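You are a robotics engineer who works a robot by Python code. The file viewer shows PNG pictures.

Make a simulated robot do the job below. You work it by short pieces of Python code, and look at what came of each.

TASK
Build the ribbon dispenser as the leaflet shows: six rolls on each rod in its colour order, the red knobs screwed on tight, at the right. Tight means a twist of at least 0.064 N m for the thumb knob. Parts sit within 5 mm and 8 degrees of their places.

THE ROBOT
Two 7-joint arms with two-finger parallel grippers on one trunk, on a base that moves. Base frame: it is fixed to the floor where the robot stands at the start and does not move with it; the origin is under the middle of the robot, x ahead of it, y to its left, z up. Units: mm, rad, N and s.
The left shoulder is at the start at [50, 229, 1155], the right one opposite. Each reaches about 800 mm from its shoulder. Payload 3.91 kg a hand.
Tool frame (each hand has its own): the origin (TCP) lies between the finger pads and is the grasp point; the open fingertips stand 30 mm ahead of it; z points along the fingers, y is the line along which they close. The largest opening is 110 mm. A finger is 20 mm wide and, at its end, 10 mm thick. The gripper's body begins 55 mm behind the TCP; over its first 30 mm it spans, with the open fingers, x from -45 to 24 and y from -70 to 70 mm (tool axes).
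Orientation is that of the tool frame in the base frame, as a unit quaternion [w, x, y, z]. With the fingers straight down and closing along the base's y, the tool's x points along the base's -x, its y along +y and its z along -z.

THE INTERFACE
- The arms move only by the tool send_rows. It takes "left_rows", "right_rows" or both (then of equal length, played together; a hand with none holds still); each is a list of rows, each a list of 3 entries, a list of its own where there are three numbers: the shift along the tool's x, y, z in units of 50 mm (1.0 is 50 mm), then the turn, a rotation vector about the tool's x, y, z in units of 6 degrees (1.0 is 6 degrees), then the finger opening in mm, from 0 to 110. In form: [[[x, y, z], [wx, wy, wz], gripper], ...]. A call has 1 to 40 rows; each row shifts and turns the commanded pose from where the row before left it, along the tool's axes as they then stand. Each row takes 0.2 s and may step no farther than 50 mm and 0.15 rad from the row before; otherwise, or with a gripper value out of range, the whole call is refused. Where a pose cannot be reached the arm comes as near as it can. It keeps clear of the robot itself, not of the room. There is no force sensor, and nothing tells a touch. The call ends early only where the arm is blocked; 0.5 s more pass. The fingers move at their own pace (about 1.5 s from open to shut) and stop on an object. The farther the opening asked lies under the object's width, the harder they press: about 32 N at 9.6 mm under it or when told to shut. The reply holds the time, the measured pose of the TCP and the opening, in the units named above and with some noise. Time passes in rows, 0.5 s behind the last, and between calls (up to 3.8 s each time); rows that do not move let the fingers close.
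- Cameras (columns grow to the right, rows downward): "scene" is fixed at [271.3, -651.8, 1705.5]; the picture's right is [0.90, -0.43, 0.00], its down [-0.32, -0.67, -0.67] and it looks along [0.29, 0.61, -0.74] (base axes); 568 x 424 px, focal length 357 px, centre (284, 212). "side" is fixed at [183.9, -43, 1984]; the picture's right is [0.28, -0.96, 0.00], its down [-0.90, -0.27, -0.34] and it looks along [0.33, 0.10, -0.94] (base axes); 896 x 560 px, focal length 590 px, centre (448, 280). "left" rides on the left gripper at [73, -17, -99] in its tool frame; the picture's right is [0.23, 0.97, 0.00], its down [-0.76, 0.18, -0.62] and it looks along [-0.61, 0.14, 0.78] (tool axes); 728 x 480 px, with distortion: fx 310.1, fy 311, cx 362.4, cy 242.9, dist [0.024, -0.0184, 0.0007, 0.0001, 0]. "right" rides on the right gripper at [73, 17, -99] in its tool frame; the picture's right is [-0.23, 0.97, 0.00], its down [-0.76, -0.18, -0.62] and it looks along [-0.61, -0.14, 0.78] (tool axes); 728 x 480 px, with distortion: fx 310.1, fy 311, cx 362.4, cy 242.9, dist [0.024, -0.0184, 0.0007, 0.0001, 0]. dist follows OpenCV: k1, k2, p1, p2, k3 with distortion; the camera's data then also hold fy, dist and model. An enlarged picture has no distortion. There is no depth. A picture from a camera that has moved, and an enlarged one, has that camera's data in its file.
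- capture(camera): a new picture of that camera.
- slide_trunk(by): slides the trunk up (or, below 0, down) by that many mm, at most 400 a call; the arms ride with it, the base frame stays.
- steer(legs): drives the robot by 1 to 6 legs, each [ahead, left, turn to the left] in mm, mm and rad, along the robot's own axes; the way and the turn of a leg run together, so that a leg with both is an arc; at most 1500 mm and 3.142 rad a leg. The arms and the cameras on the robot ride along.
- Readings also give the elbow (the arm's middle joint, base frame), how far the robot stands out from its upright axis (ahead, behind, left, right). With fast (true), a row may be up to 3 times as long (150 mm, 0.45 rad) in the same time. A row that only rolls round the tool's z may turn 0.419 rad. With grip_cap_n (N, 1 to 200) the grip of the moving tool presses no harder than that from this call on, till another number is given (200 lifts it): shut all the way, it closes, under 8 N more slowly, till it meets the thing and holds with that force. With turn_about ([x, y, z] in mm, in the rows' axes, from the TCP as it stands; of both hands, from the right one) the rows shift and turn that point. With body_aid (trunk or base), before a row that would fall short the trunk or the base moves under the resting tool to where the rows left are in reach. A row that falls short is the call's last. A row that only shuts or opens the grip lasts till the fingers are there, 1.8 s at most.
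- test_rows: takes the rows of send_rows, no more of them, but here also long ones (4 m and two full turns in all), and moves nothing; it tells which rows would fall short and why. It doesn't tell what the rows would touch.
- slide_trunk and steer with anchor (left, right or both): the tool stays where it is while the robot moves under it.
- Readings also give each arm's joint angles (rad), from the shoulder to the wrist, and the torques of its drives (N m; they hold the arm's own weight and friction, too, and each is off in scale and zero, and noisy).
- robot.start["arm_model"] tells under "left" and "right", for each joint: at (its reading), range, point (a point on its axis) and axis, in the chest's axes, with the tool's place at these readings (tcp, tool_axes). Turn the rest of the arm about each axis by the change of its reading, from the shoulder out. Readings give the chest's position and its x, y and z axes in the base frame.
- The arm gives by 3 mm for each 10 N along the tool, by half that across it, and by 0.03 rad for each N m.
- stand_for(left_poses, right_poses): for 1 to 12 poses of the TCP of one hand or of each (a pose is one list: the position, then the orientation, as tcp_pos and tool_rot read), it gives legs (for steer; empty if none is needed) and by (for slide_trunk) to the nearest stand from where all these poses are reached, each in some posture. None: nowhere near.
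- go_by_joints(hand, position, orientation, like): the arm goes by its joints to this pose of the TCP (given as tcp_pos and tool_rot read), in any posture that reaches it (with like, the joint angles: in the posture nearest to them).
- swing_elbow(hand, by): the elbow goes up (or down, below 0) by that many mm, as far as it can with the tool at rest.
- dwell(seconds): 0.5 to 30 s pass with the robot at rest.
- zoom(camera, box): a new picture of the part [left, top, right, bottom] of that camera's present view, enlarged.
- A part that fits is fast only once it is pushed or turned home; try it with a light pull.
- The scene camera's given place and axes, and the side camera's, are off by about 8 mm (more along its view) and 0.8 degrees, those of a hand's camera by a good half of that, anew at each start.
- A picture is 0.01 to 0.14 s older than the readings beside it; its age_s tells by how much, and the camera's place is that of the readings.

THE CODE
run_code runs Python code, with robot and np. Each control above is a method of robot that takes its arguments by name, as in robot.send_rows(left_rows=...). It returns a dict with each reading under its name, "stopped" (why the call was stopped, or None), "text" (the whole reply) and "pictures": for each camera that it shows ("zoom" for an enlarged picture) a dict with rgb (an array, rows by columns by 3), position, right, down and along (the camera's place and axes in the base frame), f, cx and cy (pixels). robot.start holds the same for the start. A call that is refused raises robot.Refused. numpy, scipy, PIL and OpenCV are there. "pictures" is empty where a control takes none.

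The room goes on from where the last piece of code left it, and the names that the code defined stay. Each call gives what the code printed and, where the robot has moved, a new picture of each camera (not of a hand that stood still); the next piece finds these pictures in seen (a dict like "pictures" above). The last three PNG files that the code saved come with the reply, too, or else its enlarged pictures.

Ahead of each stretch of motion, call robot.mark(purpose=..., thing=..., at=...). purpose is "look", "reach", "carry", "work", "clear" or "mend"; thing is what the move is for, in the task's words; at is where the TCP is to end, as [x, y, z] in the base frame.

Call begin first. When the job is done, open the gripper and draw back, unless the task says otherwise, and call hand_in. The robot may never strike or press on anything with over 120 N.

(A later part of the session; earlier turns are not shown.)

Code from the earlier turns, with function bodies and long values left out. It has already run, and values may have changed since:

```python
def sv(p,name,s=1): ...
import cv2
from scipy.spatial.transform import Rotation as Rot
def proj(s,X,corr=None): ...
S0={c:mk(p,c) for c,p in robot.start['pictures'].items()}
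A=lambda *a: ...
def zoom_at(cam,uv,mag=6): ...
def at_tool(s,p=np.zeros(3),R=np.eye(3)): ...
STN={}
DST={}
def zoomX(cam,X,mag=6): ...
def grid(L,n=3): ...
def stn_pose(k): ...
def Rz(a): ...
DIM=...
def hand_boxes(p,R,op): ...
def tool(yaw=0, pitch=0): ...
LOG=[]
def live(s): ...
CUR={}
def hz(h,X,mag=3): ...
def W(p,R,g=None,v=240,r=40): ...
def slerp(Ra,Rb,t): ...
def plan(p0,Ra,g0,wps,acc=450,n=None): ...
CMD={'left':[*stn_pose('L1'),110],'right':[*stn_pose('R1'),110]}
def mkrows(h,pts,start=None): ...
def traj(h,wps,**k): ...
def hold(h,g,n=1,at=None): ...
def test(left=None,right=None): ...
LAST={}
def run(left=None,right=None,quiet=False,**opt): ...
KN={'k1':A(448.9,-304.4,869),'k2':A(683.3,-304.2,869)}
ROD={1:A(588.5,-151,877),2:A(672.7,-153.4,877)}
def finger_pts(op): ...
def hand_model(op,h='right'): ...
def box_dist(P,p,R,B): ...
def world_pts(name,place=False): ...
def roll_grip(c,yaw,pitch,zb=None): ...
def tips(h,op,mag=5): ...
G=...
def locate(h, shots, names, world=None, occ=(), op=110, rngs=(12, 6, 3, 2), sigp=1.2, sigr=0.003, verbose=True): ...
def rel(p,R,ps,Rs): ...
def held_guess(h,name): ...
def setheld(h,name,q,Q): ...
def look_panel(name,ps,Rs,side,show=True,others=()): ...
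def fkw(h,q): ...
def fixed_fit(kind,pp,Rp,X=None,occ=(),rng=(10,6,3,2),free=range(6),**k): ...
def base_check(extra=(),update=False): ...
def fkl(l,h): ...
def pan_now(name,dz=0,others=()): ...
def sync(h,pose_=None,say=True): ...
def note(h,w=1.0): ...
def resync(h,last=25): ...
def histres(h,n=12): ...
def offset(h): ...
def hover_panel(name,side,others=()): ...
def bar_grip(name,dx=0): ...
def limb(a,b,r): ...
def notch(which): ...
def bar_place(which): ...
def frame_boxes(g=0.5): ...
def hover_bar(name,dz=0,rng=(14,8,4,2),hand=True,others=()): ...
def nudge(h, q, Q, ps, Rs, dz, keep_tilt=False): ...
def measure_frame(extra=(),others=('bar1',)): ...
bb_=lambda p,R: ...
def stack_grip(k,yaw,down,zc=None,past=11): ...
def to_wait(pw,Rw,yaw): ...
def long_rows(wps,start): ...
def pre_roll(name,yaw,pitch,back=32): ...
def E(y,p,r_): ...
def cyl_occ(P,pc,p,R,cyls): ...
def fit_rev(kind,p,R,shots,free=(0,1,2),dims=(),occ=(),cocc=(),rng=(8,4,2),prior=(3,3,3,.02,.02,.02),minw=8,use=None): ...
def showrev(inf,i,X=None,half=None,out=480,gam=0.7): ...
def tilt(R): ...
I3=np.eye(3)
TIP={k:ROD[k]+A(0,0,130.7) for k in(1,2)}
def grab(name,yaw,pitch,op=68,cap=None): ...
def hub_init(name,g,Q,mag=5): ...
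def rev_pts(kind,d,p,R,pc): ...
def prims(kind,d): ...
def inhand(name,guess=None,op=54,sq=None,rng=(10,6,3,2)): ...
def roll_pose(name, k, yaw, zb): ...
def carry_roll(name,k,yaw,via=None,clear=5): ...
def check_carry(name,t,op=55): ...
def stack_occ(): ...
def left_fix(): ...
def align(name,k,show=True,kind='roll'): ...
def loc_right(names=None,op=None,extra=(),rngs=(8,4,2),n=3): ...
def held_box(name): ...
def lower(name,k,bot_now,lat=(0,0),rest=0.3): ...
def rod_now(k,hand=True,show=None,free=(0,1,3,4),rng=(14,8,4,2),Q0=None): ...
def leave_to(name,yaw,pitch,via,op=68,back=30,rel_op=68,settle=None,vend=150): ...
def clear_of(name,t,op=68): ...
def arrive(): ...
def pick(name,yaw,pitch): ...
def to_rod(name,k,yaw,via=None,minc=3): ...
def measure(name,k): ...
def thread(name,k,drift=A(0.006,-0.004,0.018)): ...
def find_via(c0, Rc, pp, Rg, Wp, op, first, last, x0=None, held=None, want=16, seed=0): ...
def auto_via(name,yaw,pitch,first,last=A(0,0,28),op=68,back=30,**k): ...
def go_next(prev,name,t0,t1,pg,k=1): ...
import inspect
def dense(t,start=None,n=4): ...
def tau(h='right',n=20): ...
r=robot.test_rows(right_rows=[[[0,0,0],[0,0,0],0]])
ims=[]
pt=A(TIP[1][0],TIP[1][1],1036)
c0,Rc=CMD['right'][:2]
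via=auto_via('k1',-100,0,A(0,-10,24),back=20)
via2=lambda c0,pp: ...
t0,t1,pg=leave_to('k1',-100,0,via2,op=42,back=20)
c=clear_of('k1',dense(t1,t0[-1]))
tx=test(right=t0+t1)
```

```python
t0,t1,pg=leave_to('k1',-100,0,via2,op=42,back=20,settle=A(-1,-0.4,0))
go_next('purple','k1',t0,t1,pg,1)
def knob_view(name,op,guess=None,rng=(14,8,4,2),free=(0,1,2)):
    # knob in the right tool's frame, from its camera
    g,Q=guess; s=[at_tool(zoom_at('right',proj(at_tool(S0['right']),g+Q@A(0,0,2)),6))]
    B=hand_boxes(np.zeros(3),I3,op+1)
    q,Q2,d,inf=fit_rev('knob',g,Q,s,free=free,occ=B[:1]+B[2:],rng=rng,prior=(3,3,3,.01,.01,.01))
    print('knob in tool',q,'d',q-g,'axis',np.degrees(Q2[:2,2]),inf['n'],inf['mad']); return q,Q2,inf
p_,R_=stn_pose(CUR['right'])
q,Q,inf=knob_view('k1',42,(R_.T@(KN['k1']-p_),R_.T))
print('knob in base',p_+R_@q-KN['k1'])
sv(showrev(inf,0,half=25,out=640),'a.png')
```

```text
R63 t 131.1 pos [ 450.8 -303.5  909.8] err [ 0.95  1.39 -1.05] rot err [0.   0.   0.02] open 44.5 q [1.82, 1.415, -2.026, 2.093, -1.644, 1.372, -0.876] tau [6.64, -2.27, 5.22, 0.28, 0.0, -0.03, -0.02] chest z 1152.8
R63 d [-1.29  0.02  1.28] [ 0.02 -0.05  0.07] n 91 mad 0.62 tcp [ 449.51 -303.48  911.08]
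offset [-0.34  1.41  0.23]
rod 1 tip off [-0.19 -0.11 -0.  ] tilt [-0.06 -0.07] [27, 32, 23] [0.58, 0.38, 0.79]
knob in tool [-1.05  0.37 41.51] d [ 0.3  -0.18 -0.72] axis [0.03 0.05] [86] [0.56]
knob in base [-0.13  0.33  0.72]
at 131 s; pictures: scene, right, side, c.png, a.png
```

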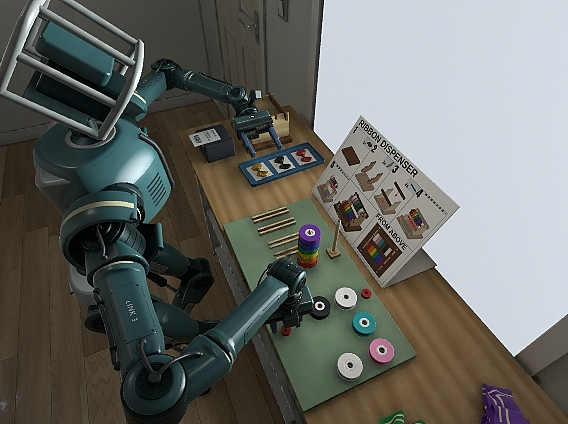

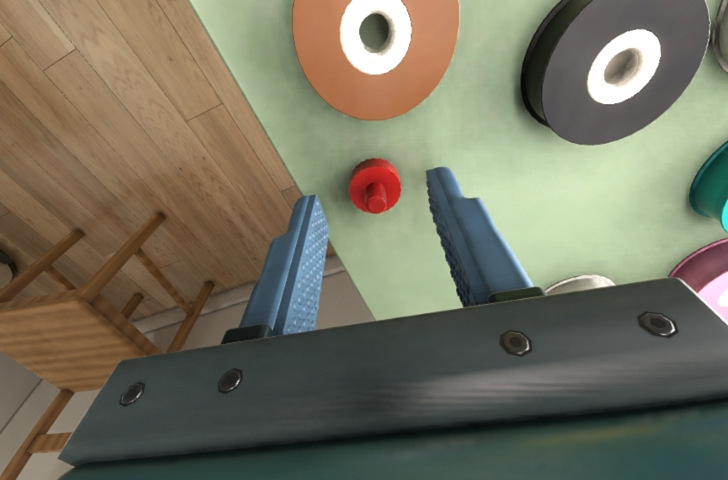

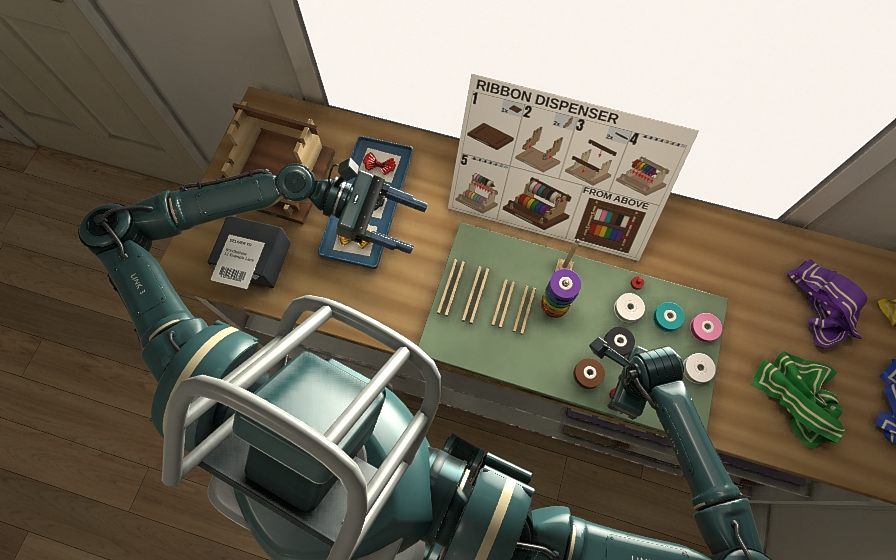

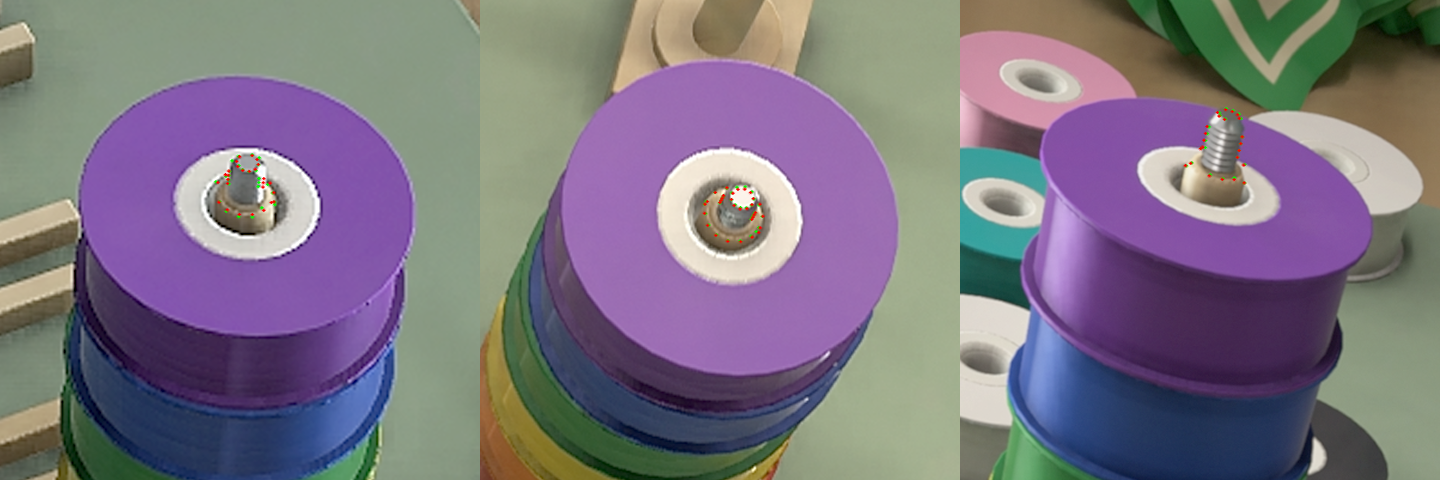

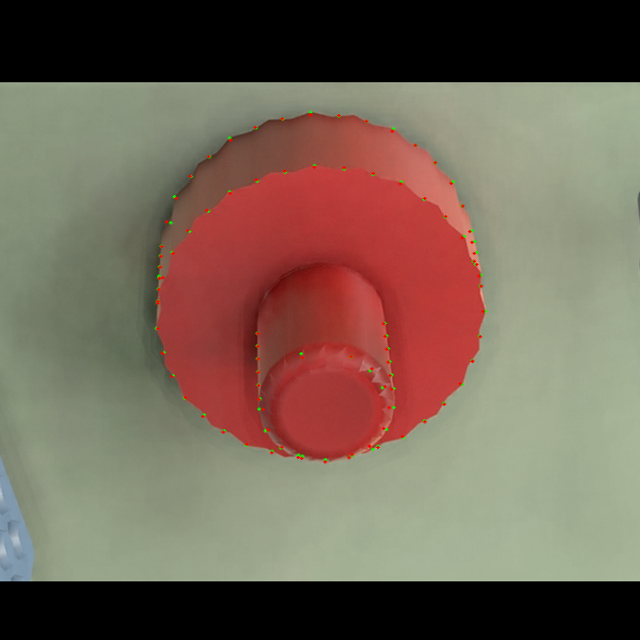

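```python
c0,Rc=CMD['right'][:2]
tgt=c0+Rc@A(-1.1*0.7,0.4*0.7,20.5)
t=traj('right',[W(tgt,Rc,v=90)]); t+=hold('right',0,at=t[-1]); r=run(right=t,grip_cap_n=20)
q,Q,inf=knob_view('k1',r['right_opening'],(A(0,0,21.3),Rc.T),free=range(6))
G['k1']=(q,Q); sv(showrev(inf,0,half=25,out=640),'a.png')
```

```text
R64 t 133.2 pos [ 449.9 -305.1  890.5] err [-0.1   0.6   0.15] rot err [-0.07  0.09  0.02] open 24.7 q [1.775, 1.403, -2.044, 2.075, -1.676, 1.316, -0.873] tau [6.96, -1.77, 4.98, 0.27, -0.03, 0.01, -0.05] chest z 1152.7
knob in tool [-0.34  0.03 22.09] d [-0.34  0.03  0.79] axis [ 0.12 -0.11] [59] [0.54]
at 133 s; pictures: scene, right, side, a.png
```

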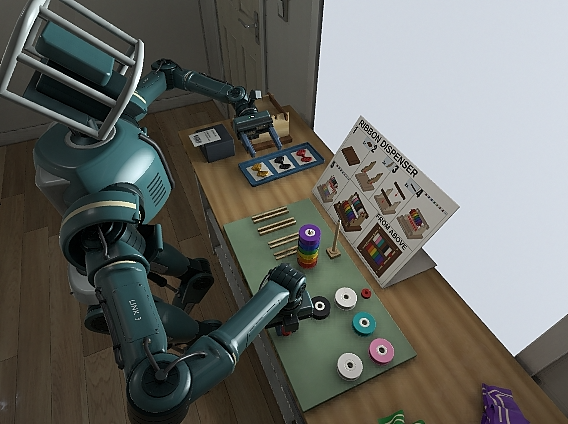

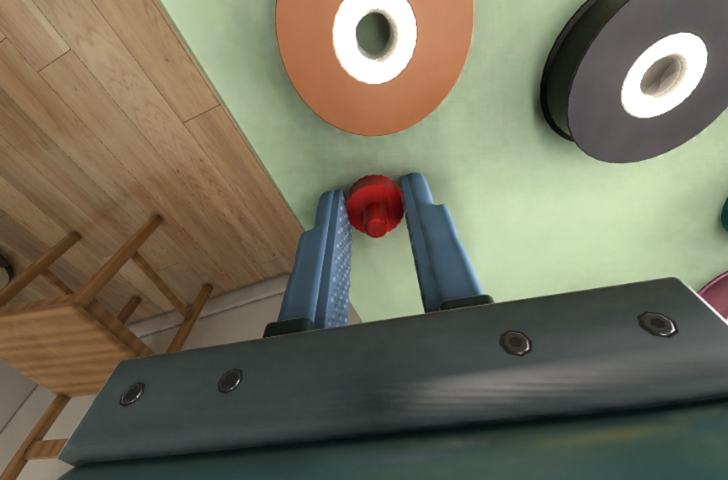

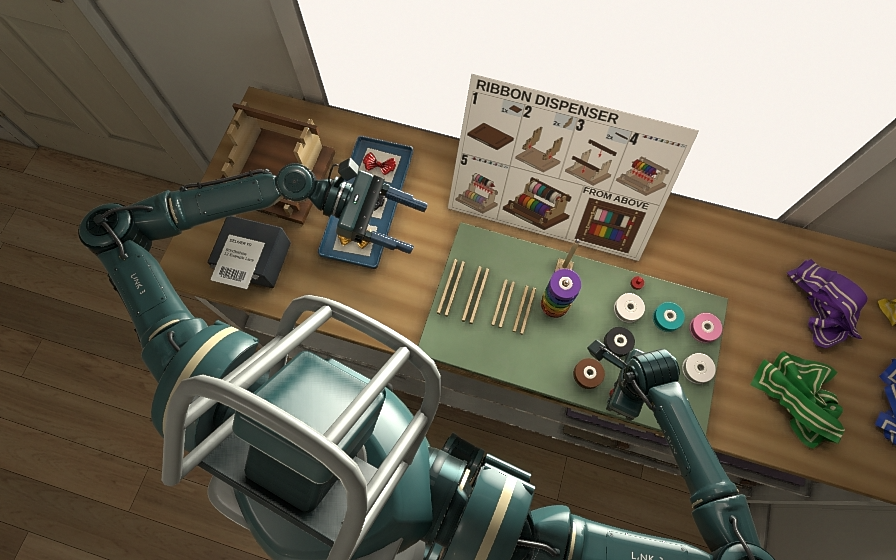

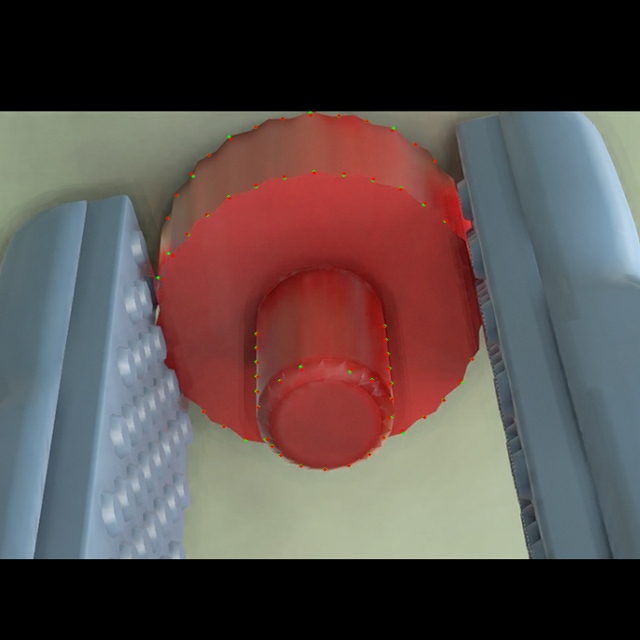

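```python
TOP={}
def top_roll(k,show=None):
    X=A(*TIP[k][:2],996.2); sh=[zoomX('scene',X),zoomX('side',X),live(hz('left',X,6))]
    p_,R_=stn_pose(CUR['right']); hb=hand_boxes(p_,R_,LAST['right_opening'])+[(p_,R_,A(24,-5,-140),A(103,39,-85)),limb(A(*LAST['right_elbow']),p_-R_[:,2]*190,45)]
    DIM['roll']['sq']=0.
    q,Q,_,inf=fit_rev('roll',X,I3,sh,free=range(5),occ=hb,cocc=[(ROD[k],I3,[(0,131,6)])],rng=(12,6,3,2),prior=(3,3,3,.01,.01,.01),use=lambda s,P:P[:,2]>-3)
    print('top roll',q,'to tip',q-TIP[k],tilt(Q),inf['n'],inf['mad']); TOP[k]=(q,Q)
    if show: sv(grid([showrev(inf,i,q,40) for i in range(3)]),show)
    return q,Q
left_fix(); rod_now(1); top_roll(1,'c.png'); print(TIP[1])
resync('right'); c0,Rc=CMD['right'][:2]
def knob_pose(name,k,yaw,zb):
    g,Q=G[name]; R=tool(yaw,0); return A(*TIP[k][:2],zb+9.75)-R@g,R
pt,Rt=knob_pose('k1',1,20,TIP[1][2]+4)
d=pt-c0
wps=[W(c0+A(0,0,45),Rc,r=25,v=200),W(A(*(c0+d*0.4)[:2],pt[2]+8),slerp(Rc,Rt,0.5),r=70),W(A(*pt[:2],pt[2]+14),Rt,r=13),W(pt,Rt,v=60)]
t=traj('right',wps); c=check_carry('k1',dense(t,tuple(CMD['right']),2),op=25); print(c,len(t)); tx=test(right=t); print(tx)
```

```text
rod 1 tip off [-0.21 -0.09 -0.  ] tilt [-0.06 -0.06] [28, 32, 22] [0.64, 0.43, 0.86]
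top roll [ 589.72 -151.23  996.29] to tip [  0.76   0.24 -11.07] [0.28 0.  ] [64, 71, 64] [0.17, 0.53, 0.48]
[ 588.96 -151.47 1007.37]
[24, 24, 23, 26, 31, 40, 45, 52, 59, 67, 74, 82, 85, 86, 90, 90, 87, 83, 77, 72, 65, 59, 52, 45, 39, 34, 31, 29, 26, 22, 19, 17, 16, 16, 14, 11, 7, 3] 19
every row is in reach
at 133 s; pictures: scene, side, c.png
```

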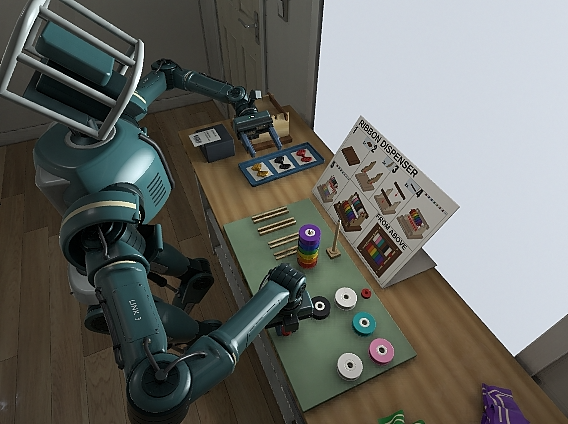

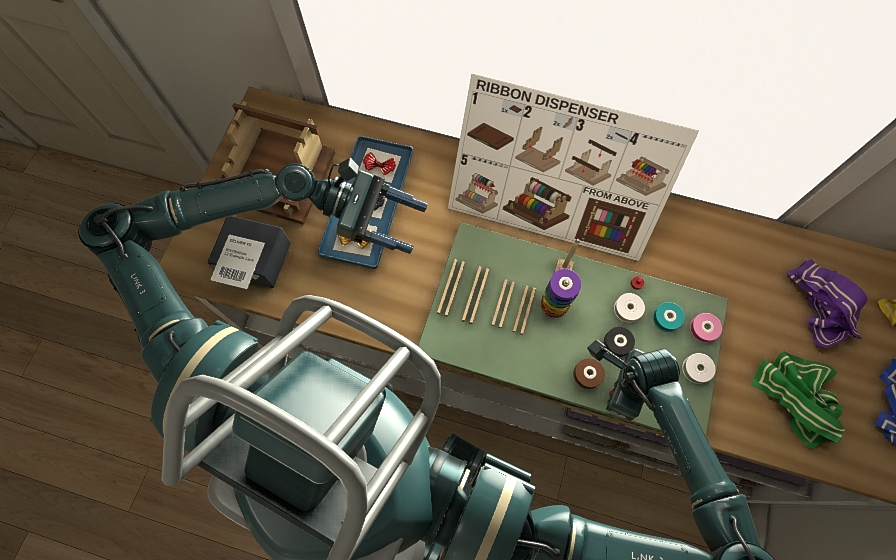

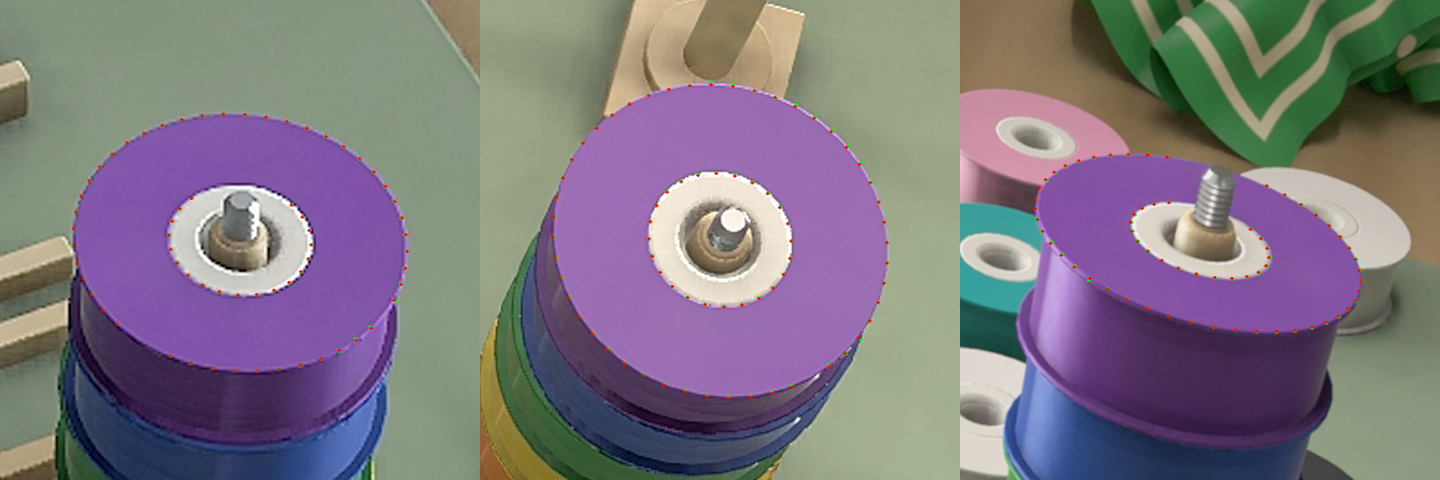

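```python
pt=pt+A(0,0,1); wps[-1]=W(pt,Rt,v=60); t=traj('right',wps)
robot.mark(purpose='carry',thing='red knob',at=(pt-A(0,0,6)).round(1).tolist())
r=run(right=t); print(r["right joints allow a turn about the tool's z of"])
def knob_meas(name,k,show='a.png',hand=True):
    op=LAST['right_opening']; g,Qg,inf0=knob_view(name,op,G[name],rng=(8,4,2),free=range(6)); G[name]=(g,Qg)
    p0,R_=CMD['right'][:2]; p0=(p0+STN[CUR['right']][0])/2; R_=slerp(R_,STN[CUR['right']][1],0.5)
    # top roll in the tool's frame
    DIM['roll']['sq']=0.; qt,Qt=TOP[k]; a=R_.T@(qt-p0); s=[at_tool(zoom_at('right',proj(at_tool(S0['right']),a),2.8))]
    B=hand_boxes(np.zeros(3),I3,op+1)
    q,Q,_,inf1=fit_rev('roll',a,R_.T@Qt,s,free=range(6),occ=B[:1]+B[2:],cocc=[(g,Qg,[(-10.5,0.5,13.5),(0,14.5,5.6)])],rng=(14,8,4,2),prior=(3,3,3,.004,.004,.004),use=lambda s,P:P[:,2]>-3)
    Rh=Qt@Q.T; Rh=Rot.from_rotvec(Rot.from_matrix(Rh@R_.T).as_rotvec()*A(1,1,0)).as_matrix()@R_; ph=qt-Rh@q
    b1=ph+Rh@(g+Qg@A(0,0,-9.75)); print('hand cam: knob bottom - tip',b1-TIP[k],'tilt',tilt(Rh@Qg),inf1['n'],inf1['mad'])
    DST[CUR['right']]=np.r_[ph-STN[CUR['right']][0],Rot.from_matrix(Rh@STN[CUR['right']][1].T).as_rotvec()]
    q0,Q0=ph+Rh@g,Rh@Qg; hb=hand_boxes(ph,Rh,op)+[(ph,Rh,A(24,-5,-140),A(103,39,-85)),limb(A(*LAST['right_elbow']),ph-Rh[:,2]*190,45)]
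    sh=[zoomX('scene',q0),zoomX('side',q0),live(hz('left',q0-A(0,0,8),6))]
    q2,Q2,_,inf2=fit_rev('knob',q0,Q0,sh,free=(0,1,2),occ=hb,rng=(6,3,2),prior=(1.5,1.5,1.5,.005,.005,.005))
    b2=q2+Q2@A(0,0,-9.75); print('outside cams: knob bottom - tip',b2-TIP[k],inf2['n'],inf2['mad'])
    if show: sv(grid([showrev(inf2,i,q2-A(0,0,8),28) for i in range(3)]+[showrev(inf0,0,half=22),showrev(inf1,0,half=36)]),show)
    return b1-TIP[k],b2-TIP[k]
left_fix(); e1,e2=knob_meas('k1',1)
```

```text
R65 t 137.4 pos [ 589.5 -152.3 1044.9] err [ 0.85 -0.69  0.69] rot err [-0.07 -0.25 -0.08] open 24.7 q [1.887, 0.749, -1.744, 1.712, -1.34, 1.58, -2.698] tau [12.38, -1.47, 5.52, -1.71, 0.03, 0.06, -0.04] chest z 1155.8
[5.934, -0.175]
knob in tool [-0.36  0.04 22.23] d [-0.03  0.01  0.14] axis [0.54 0.11] [58] [0.35]
hand cam: knob bottom - tip [-0.22 -0.43  6.18] tilt [-0.71 -0.05] [33] [0.48]
outside cams: knob bottom - tip [-0.16 -0.24  6.15] [0, 0, 20] [None, None, 0.37]
at 137 s; pictures: scene, right, side, a.png
```

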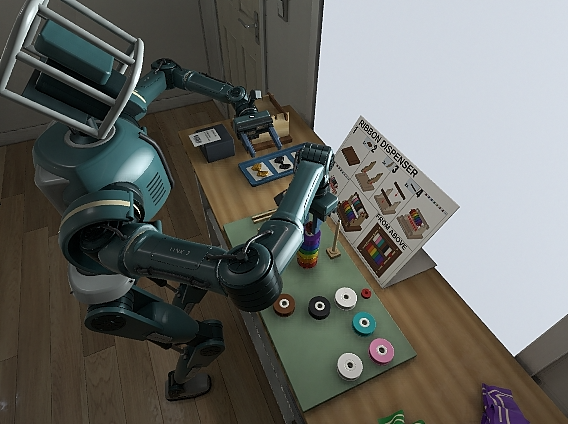

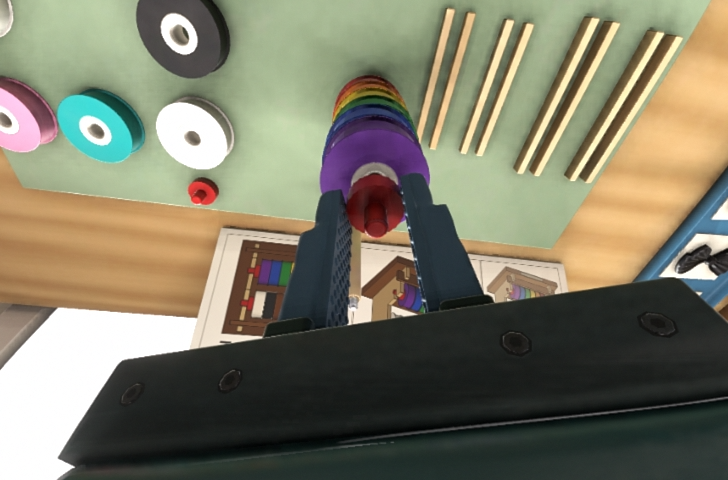

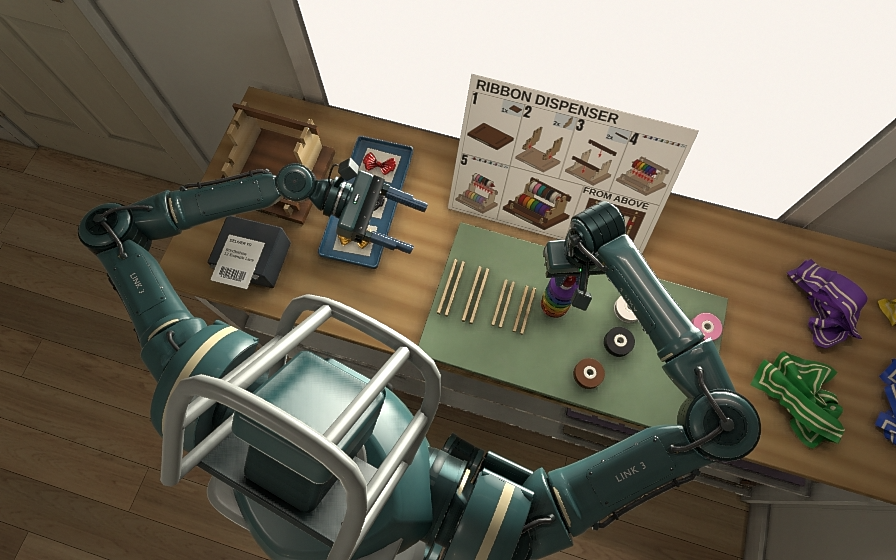

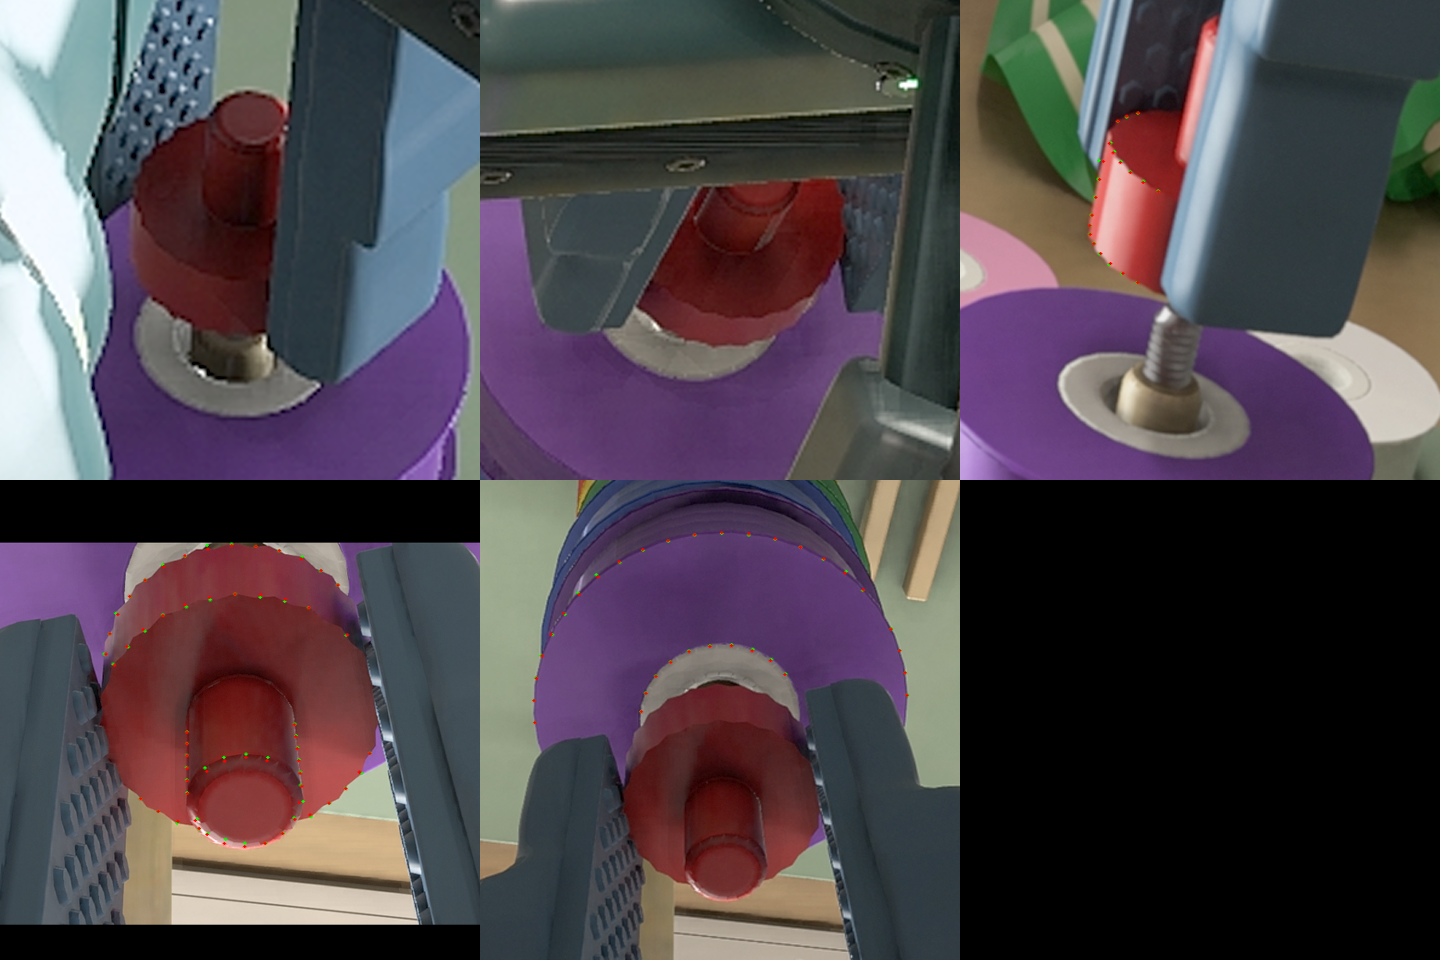

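```python
note('right')
src=inspect.getsource(knob_meas).replace("hb=hand_boxes(ph,Rh,op)+[(ph,Rh,A(24,-5,-140),A(103,39,-85)),limb(A(*LAST['right_elbow']),ph-Rh[:,2]*190,45)]","hb=[(ph,Rh,lo-0.7,hi+0.7) for lo,hi in hand_model(op)[:1]+hand_model(op)[4:]]")
exec(src); 
c0,Rc=CMD['right'][:2]
t=traj('right',[W(c0+A(0.2,0.4,-4.5),Rc,v=25,r=1),W(c0+A(0.2,0.4,-9.3),Rc,v=14)])
r=run(right=t); e1,e2=knob_meas('k1',1)
```

```text
R66 t 138.3 pos [ 589.  -151.4 1033.8] err [ 0.15 -0.19 -1.11] rot err [-0.07 -0.25 -0.08] open 24.7 q [1.868, 0.75, -1.751, 1.721, -1.356, 1.562, -2.695] tau [12.87, -0.91, 5.59, -1.03, -0.02, 0.04, -0.05] chest z 1155.8
knob in tool [-0.27  0.03 21.98] d [ 0.09 -0.01 -0.26] axis [0.41 0.03] [59] [0.41]
hand cam: knob bottom - tip [-0.32 -0.21 -3.8 ] tilt [-0.56 -0.08] [32] [0.34]
outside cams: knob bottom - tip [ 0.09 -0.32 -3.86] [23, 28, 29] [0.28, 0.76, 0.38]
at 138 s; pictures: scene, right, side, a.png
```

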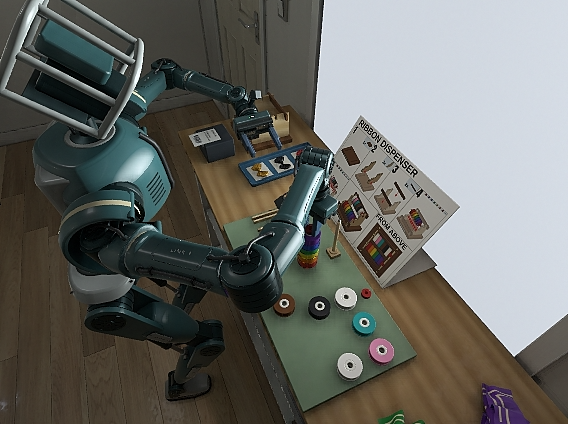

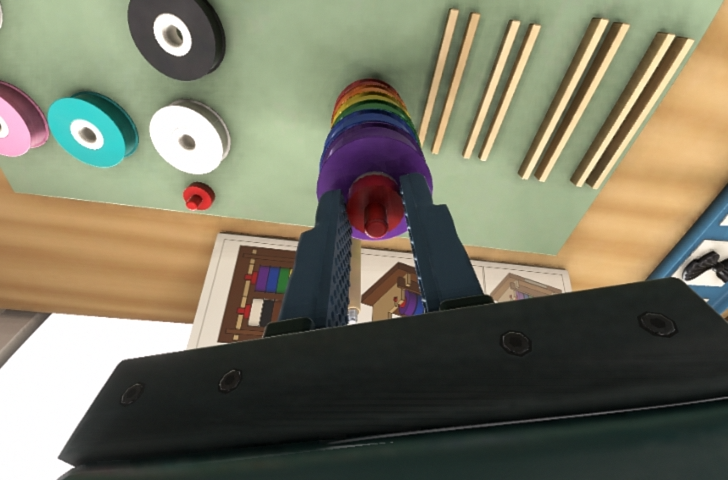

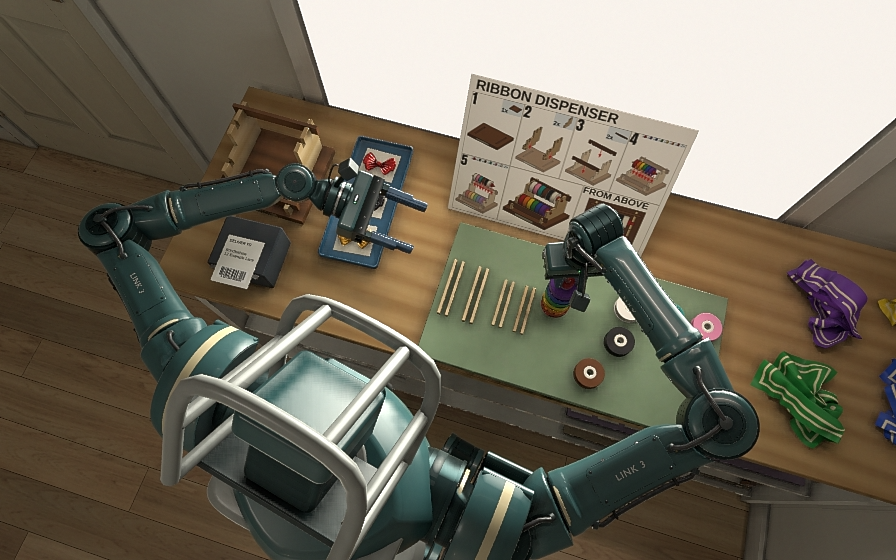

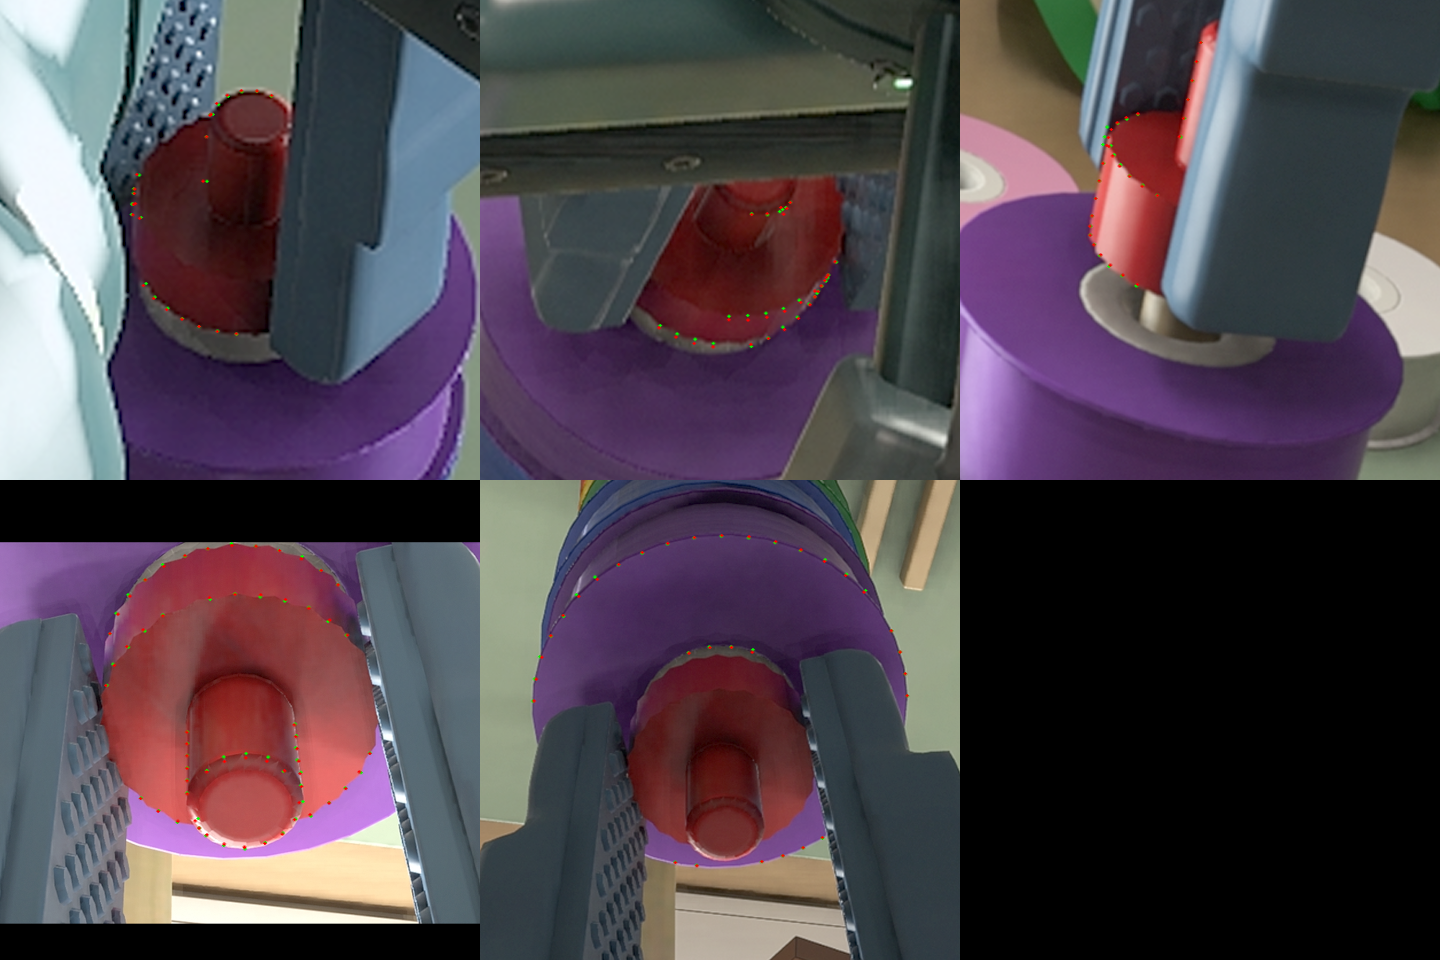

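```python
note('right')
c0,Rc=CMD['right'][:2]
t=traj('right',[W(c0+A(0.1,0.2,-3.5),Rc,v=12)])
r=run(right=t); e1,e2=knob_meas('k1',1)
```

```text
R67 t 139.0 pos [ 588.9 -152.  1033.6] err [-0.05 -0.99  2.19] rot err [-0.19 -0.27 -0.08] open 24.7 q [1.866, 0.749, -1.751, 1.717, -1.36, 1.562, -2.695] tau [11.12, -0.74, 4.31, -0.72, -0.08, -0.09, -0.09] chest z 1155.8
knob in tool [-0.31  0.04 22.03] d [-0.03  0.01  0.06] axis [0.28 0.06] [58] [0.4]
hand cam: knob bottom - tip [-0.24 -0.25 -3.65] tilt [-0.47  0.04] [32] [0.46]
outside cams: knob bottom - tip [ 0.98  0.12 -4.62] [32, 27, 32] [0.31, 0.51, 0.45]
at 139 s; pictures: scene, side, a.png
```

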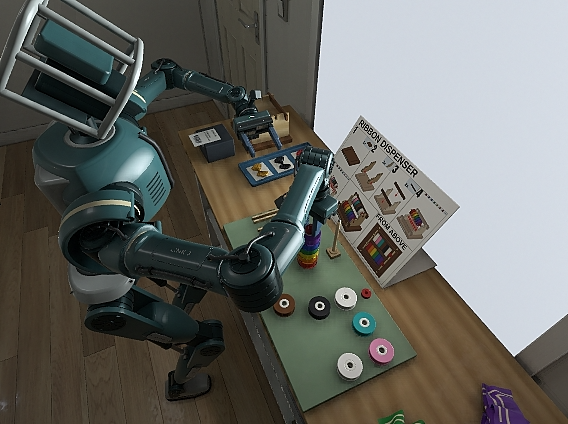

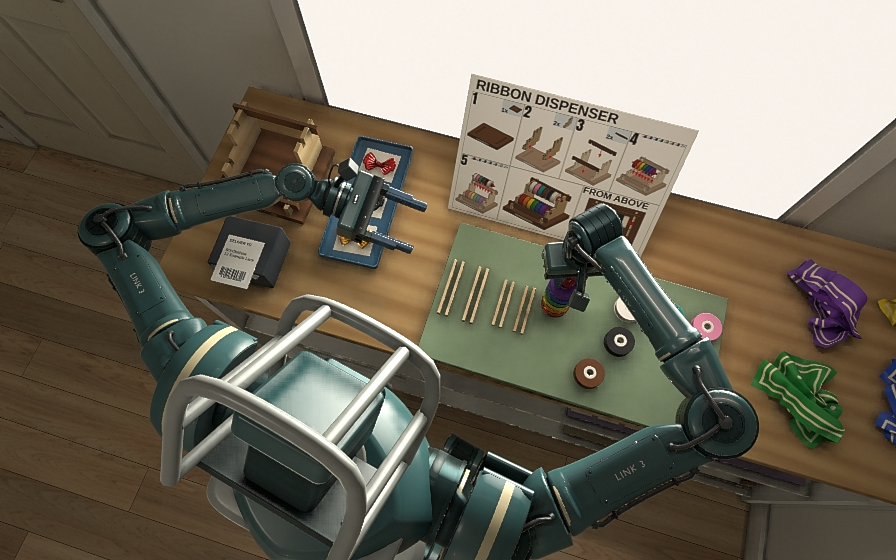

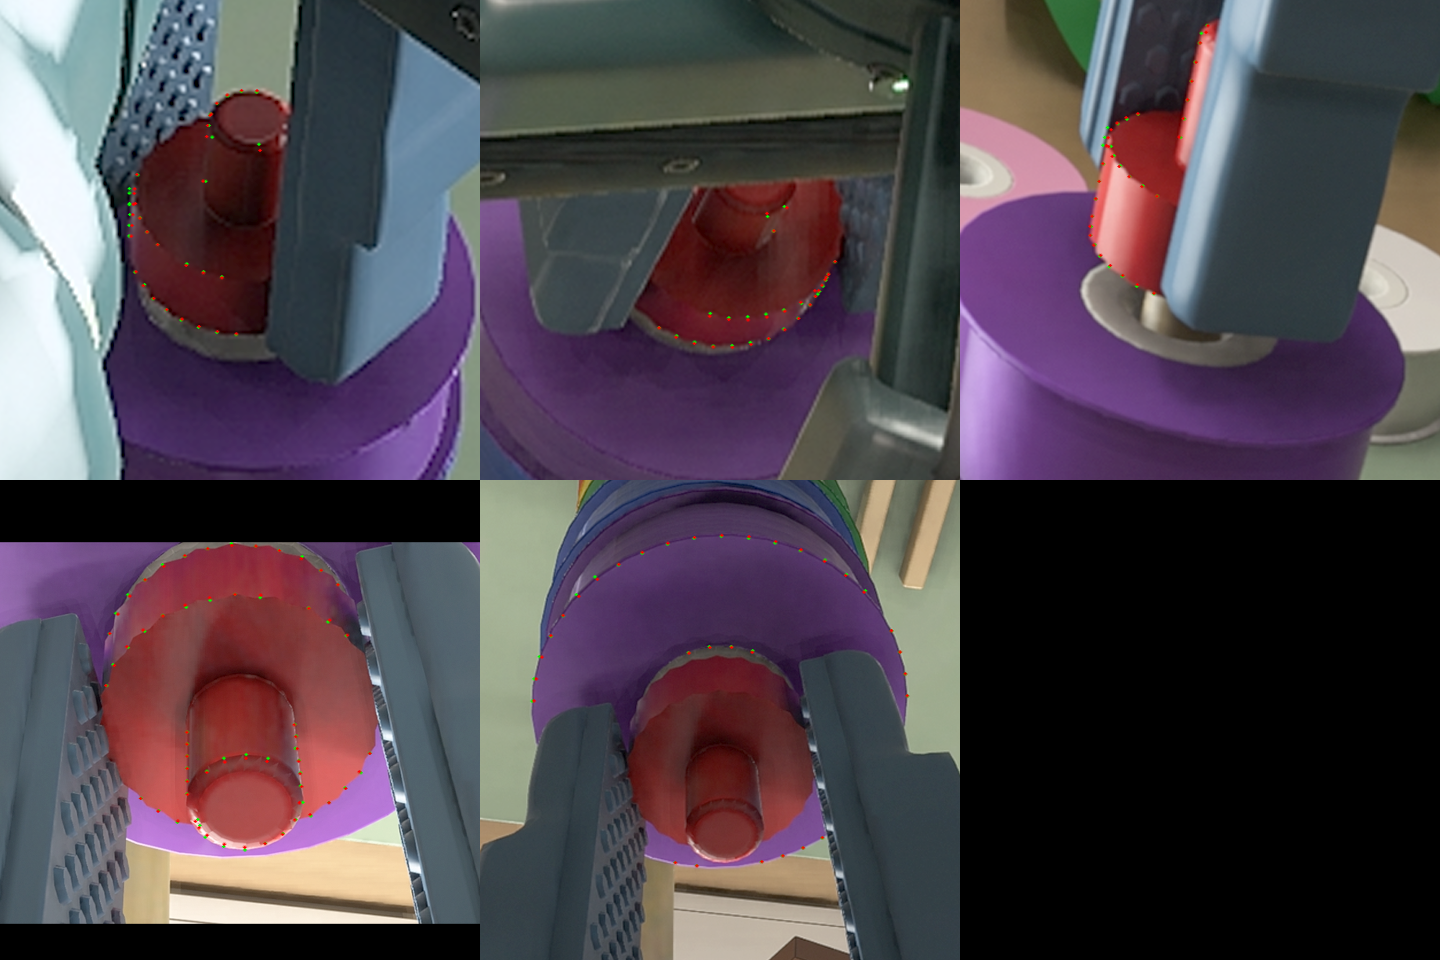

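```python
def roll_pts(c,ang,g,step=23.5):
    # pure roll about the tool's z, eased in and out
    p,R=c[:2]; n=max(2,int(np.ceil(abs(ang)/step))+1); w=np.ones(n); w[0]=w[-1]=0.5
    return [(p,R@Rz(a),g) for a in np.cumsum(w)/w.sum()*ang]
t=roll_pts(CMD['right'],328,0); print(len(t),mkrows('right',t)[:3],test(right=t))
robot.mark(purpose='work',thing='red knob',at=CMD['right'][0].round(1).tolist())
r=run(right=t); print(r["right joints allow a turn about the tool's z of"]); e1,e2=knob_meas('k1',1)
```

```text
15 [[[0.0, 0.0, 0.0], [0.0, 0.0, 1.9523809523809517], 0.0], [[0.0, 0.0, 0.0], [0.0, 0.0, 3.9047619047619047], 0.0], [[0.0, 0.0, 0.0], [0.0, 0.0, 3.9047619047619064], 0.0]] every row is in reach
R68 t 142.4 pos [ 589.  -152.1 1032.9] err [ 0.05 -1.09  1.49] rot err [-0.11 -0.31 -0.3 ] open 24.7 q [2.222, 0.618, -2.25, 1.719, -1.08, 1.267, 2.929] tau [10.99, -2.05, 3.52, -2.08, 0.0, 0.03, 0.0] chest z 1153.7
[0.175, -5.934]
knob in tool [-0.35  0.   21.97] d [-0.04 -0.04 -0.06] axis [0.12 0.07] [58] [0.42]
hand cam: knob bottom - tip [-0.08  0.05 -5.02] tilt [-0.37 -0.05] [32] [0.29]
outside cams: knob bottom - tip [ 0.66  0.89 -5.52] [55, 0, 46] [0.15, None, 0.42]
at 142 s; pictures: scene, right, side, a.png
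```

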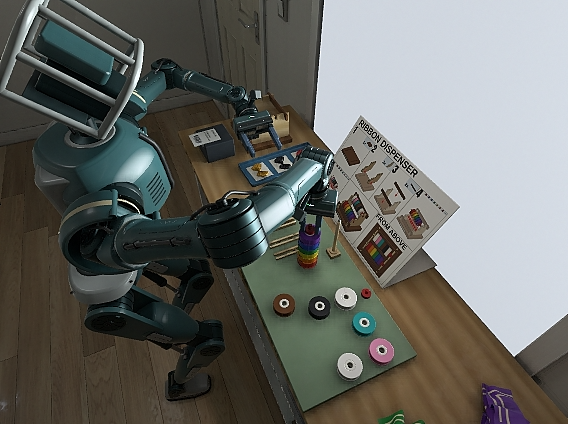

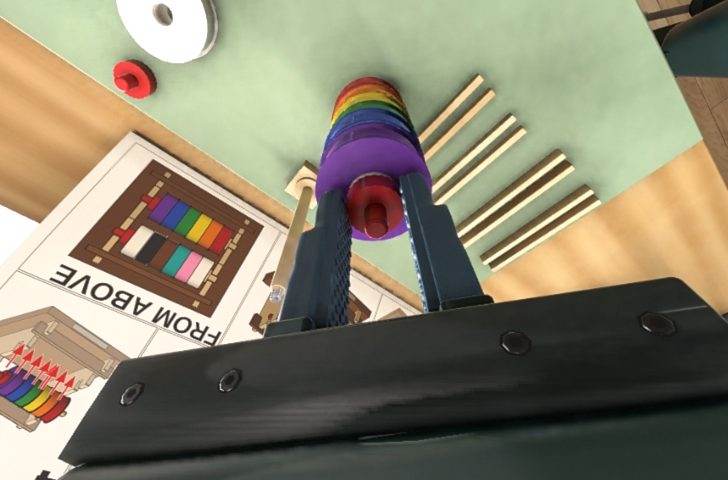

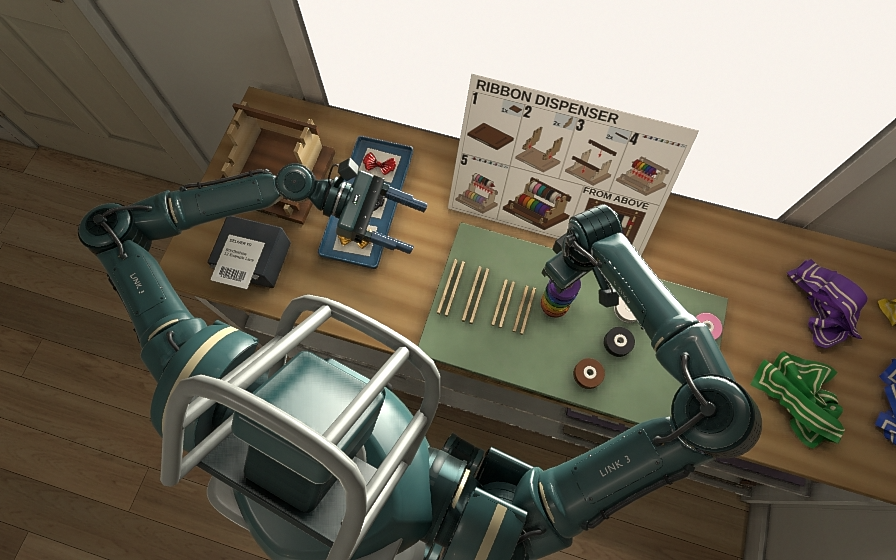

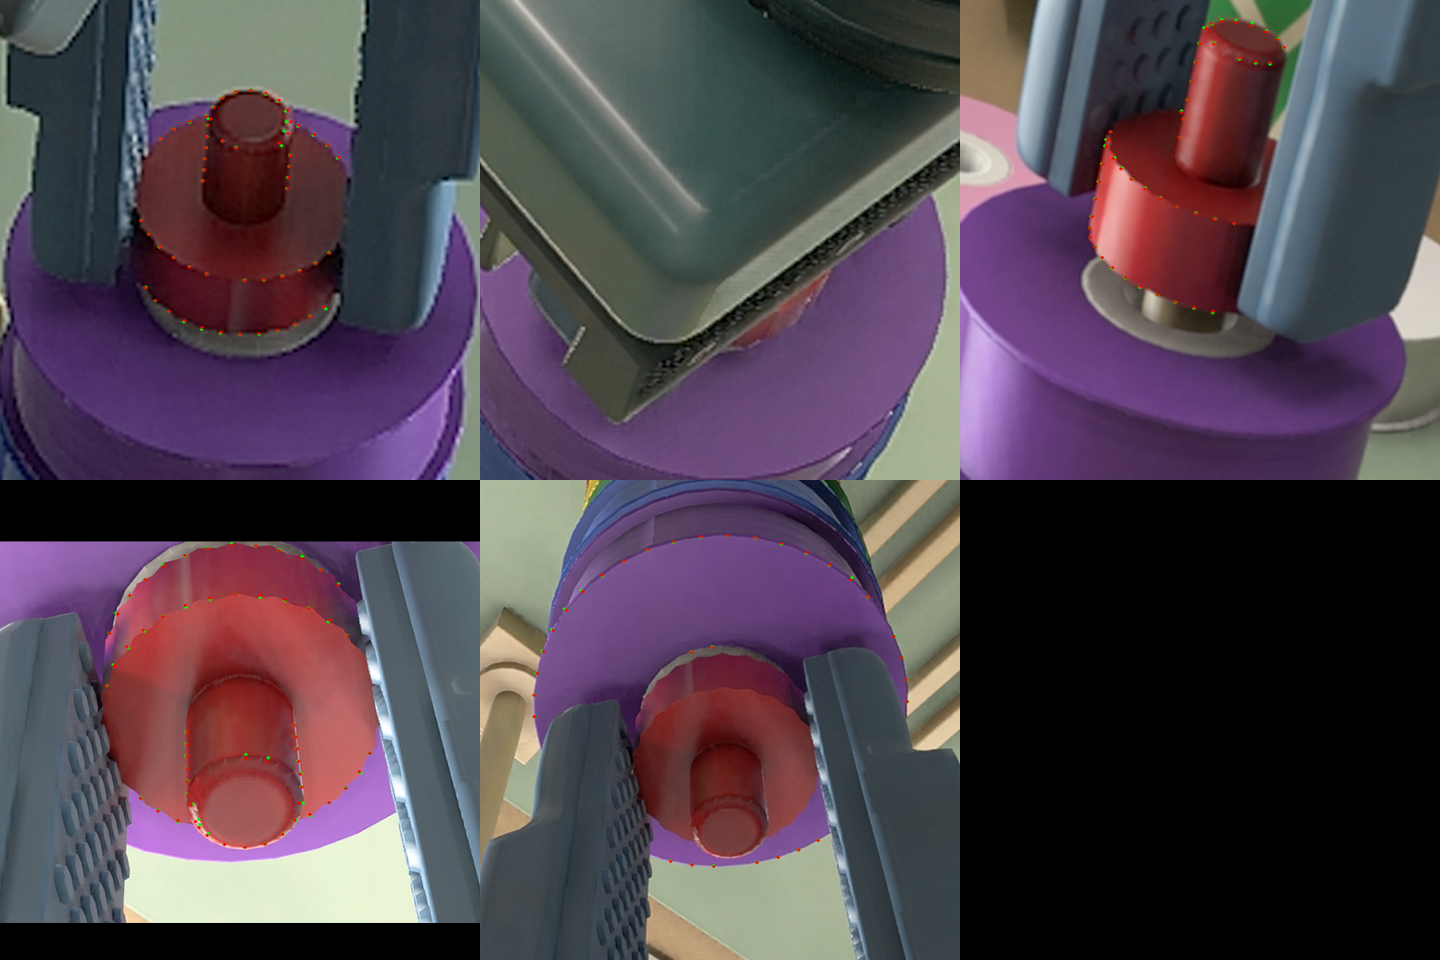

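```python
def stroke(lift,press,back,fwd,cap,op=36,shift=A(0,0,0)):
    c=CMD['right']; p,R=c[:2]
    t=[(p+A(0,0,lift)+shift,R,0)]; t+=[(t[-1][0],R,op)]; t+=roll_pts(t[-1],-back,op); t+=[(t[-1][0],t[-1][1],0)]
    t+=[(t[-1][0]-A(0,0,press),t[-1][1],0)]; t+=roll_pts(t[-1],fwd,0)
    robot.mark(purpose='work',thing='red knob',at=t[-1][0].round(1).tolist())
    r=run(right=t,grip_cap_n=cap); print(r["right joints allow a turn about the tool's z of"]); return r
r=stroke(2.0,3.0,320,320,10,shift=A(-0.3,-0.4,0)); e1,e2=knob_meas('k1',1)
```

```text
R69 t 151.2 pos [ 588.4 -151.5 1031.8] err [-0.25 -0.09  1.39] rot err [ 0.2  -0.16 -0.41] open 24.0 q [2.213, 0.627, -2.243, 1.717, -1.082, 1.274, 2.929] tau [11.03, -2.1, 4.59, -1.86, 0.17, 0.11, -0.02] chest z 1153.2
[0.175, -5.934]
knob in tool [-0.71 -0.01 21.4 ] d [-0.37 -0.01 -0.58] axis [-0.08  0.18] [57] [0.34]
hand cam: knob bottom - tip [-0.08  0.22 -5.86] tilt [-0.25  0.04] [31] [0.28]
outside cams: knob bottom - tip [ 0.21  0.44 -6.23] [48, 3, 44] [0.11, 0.71, 0.33]
at 151 s; pictures: scene, side, a.png
```

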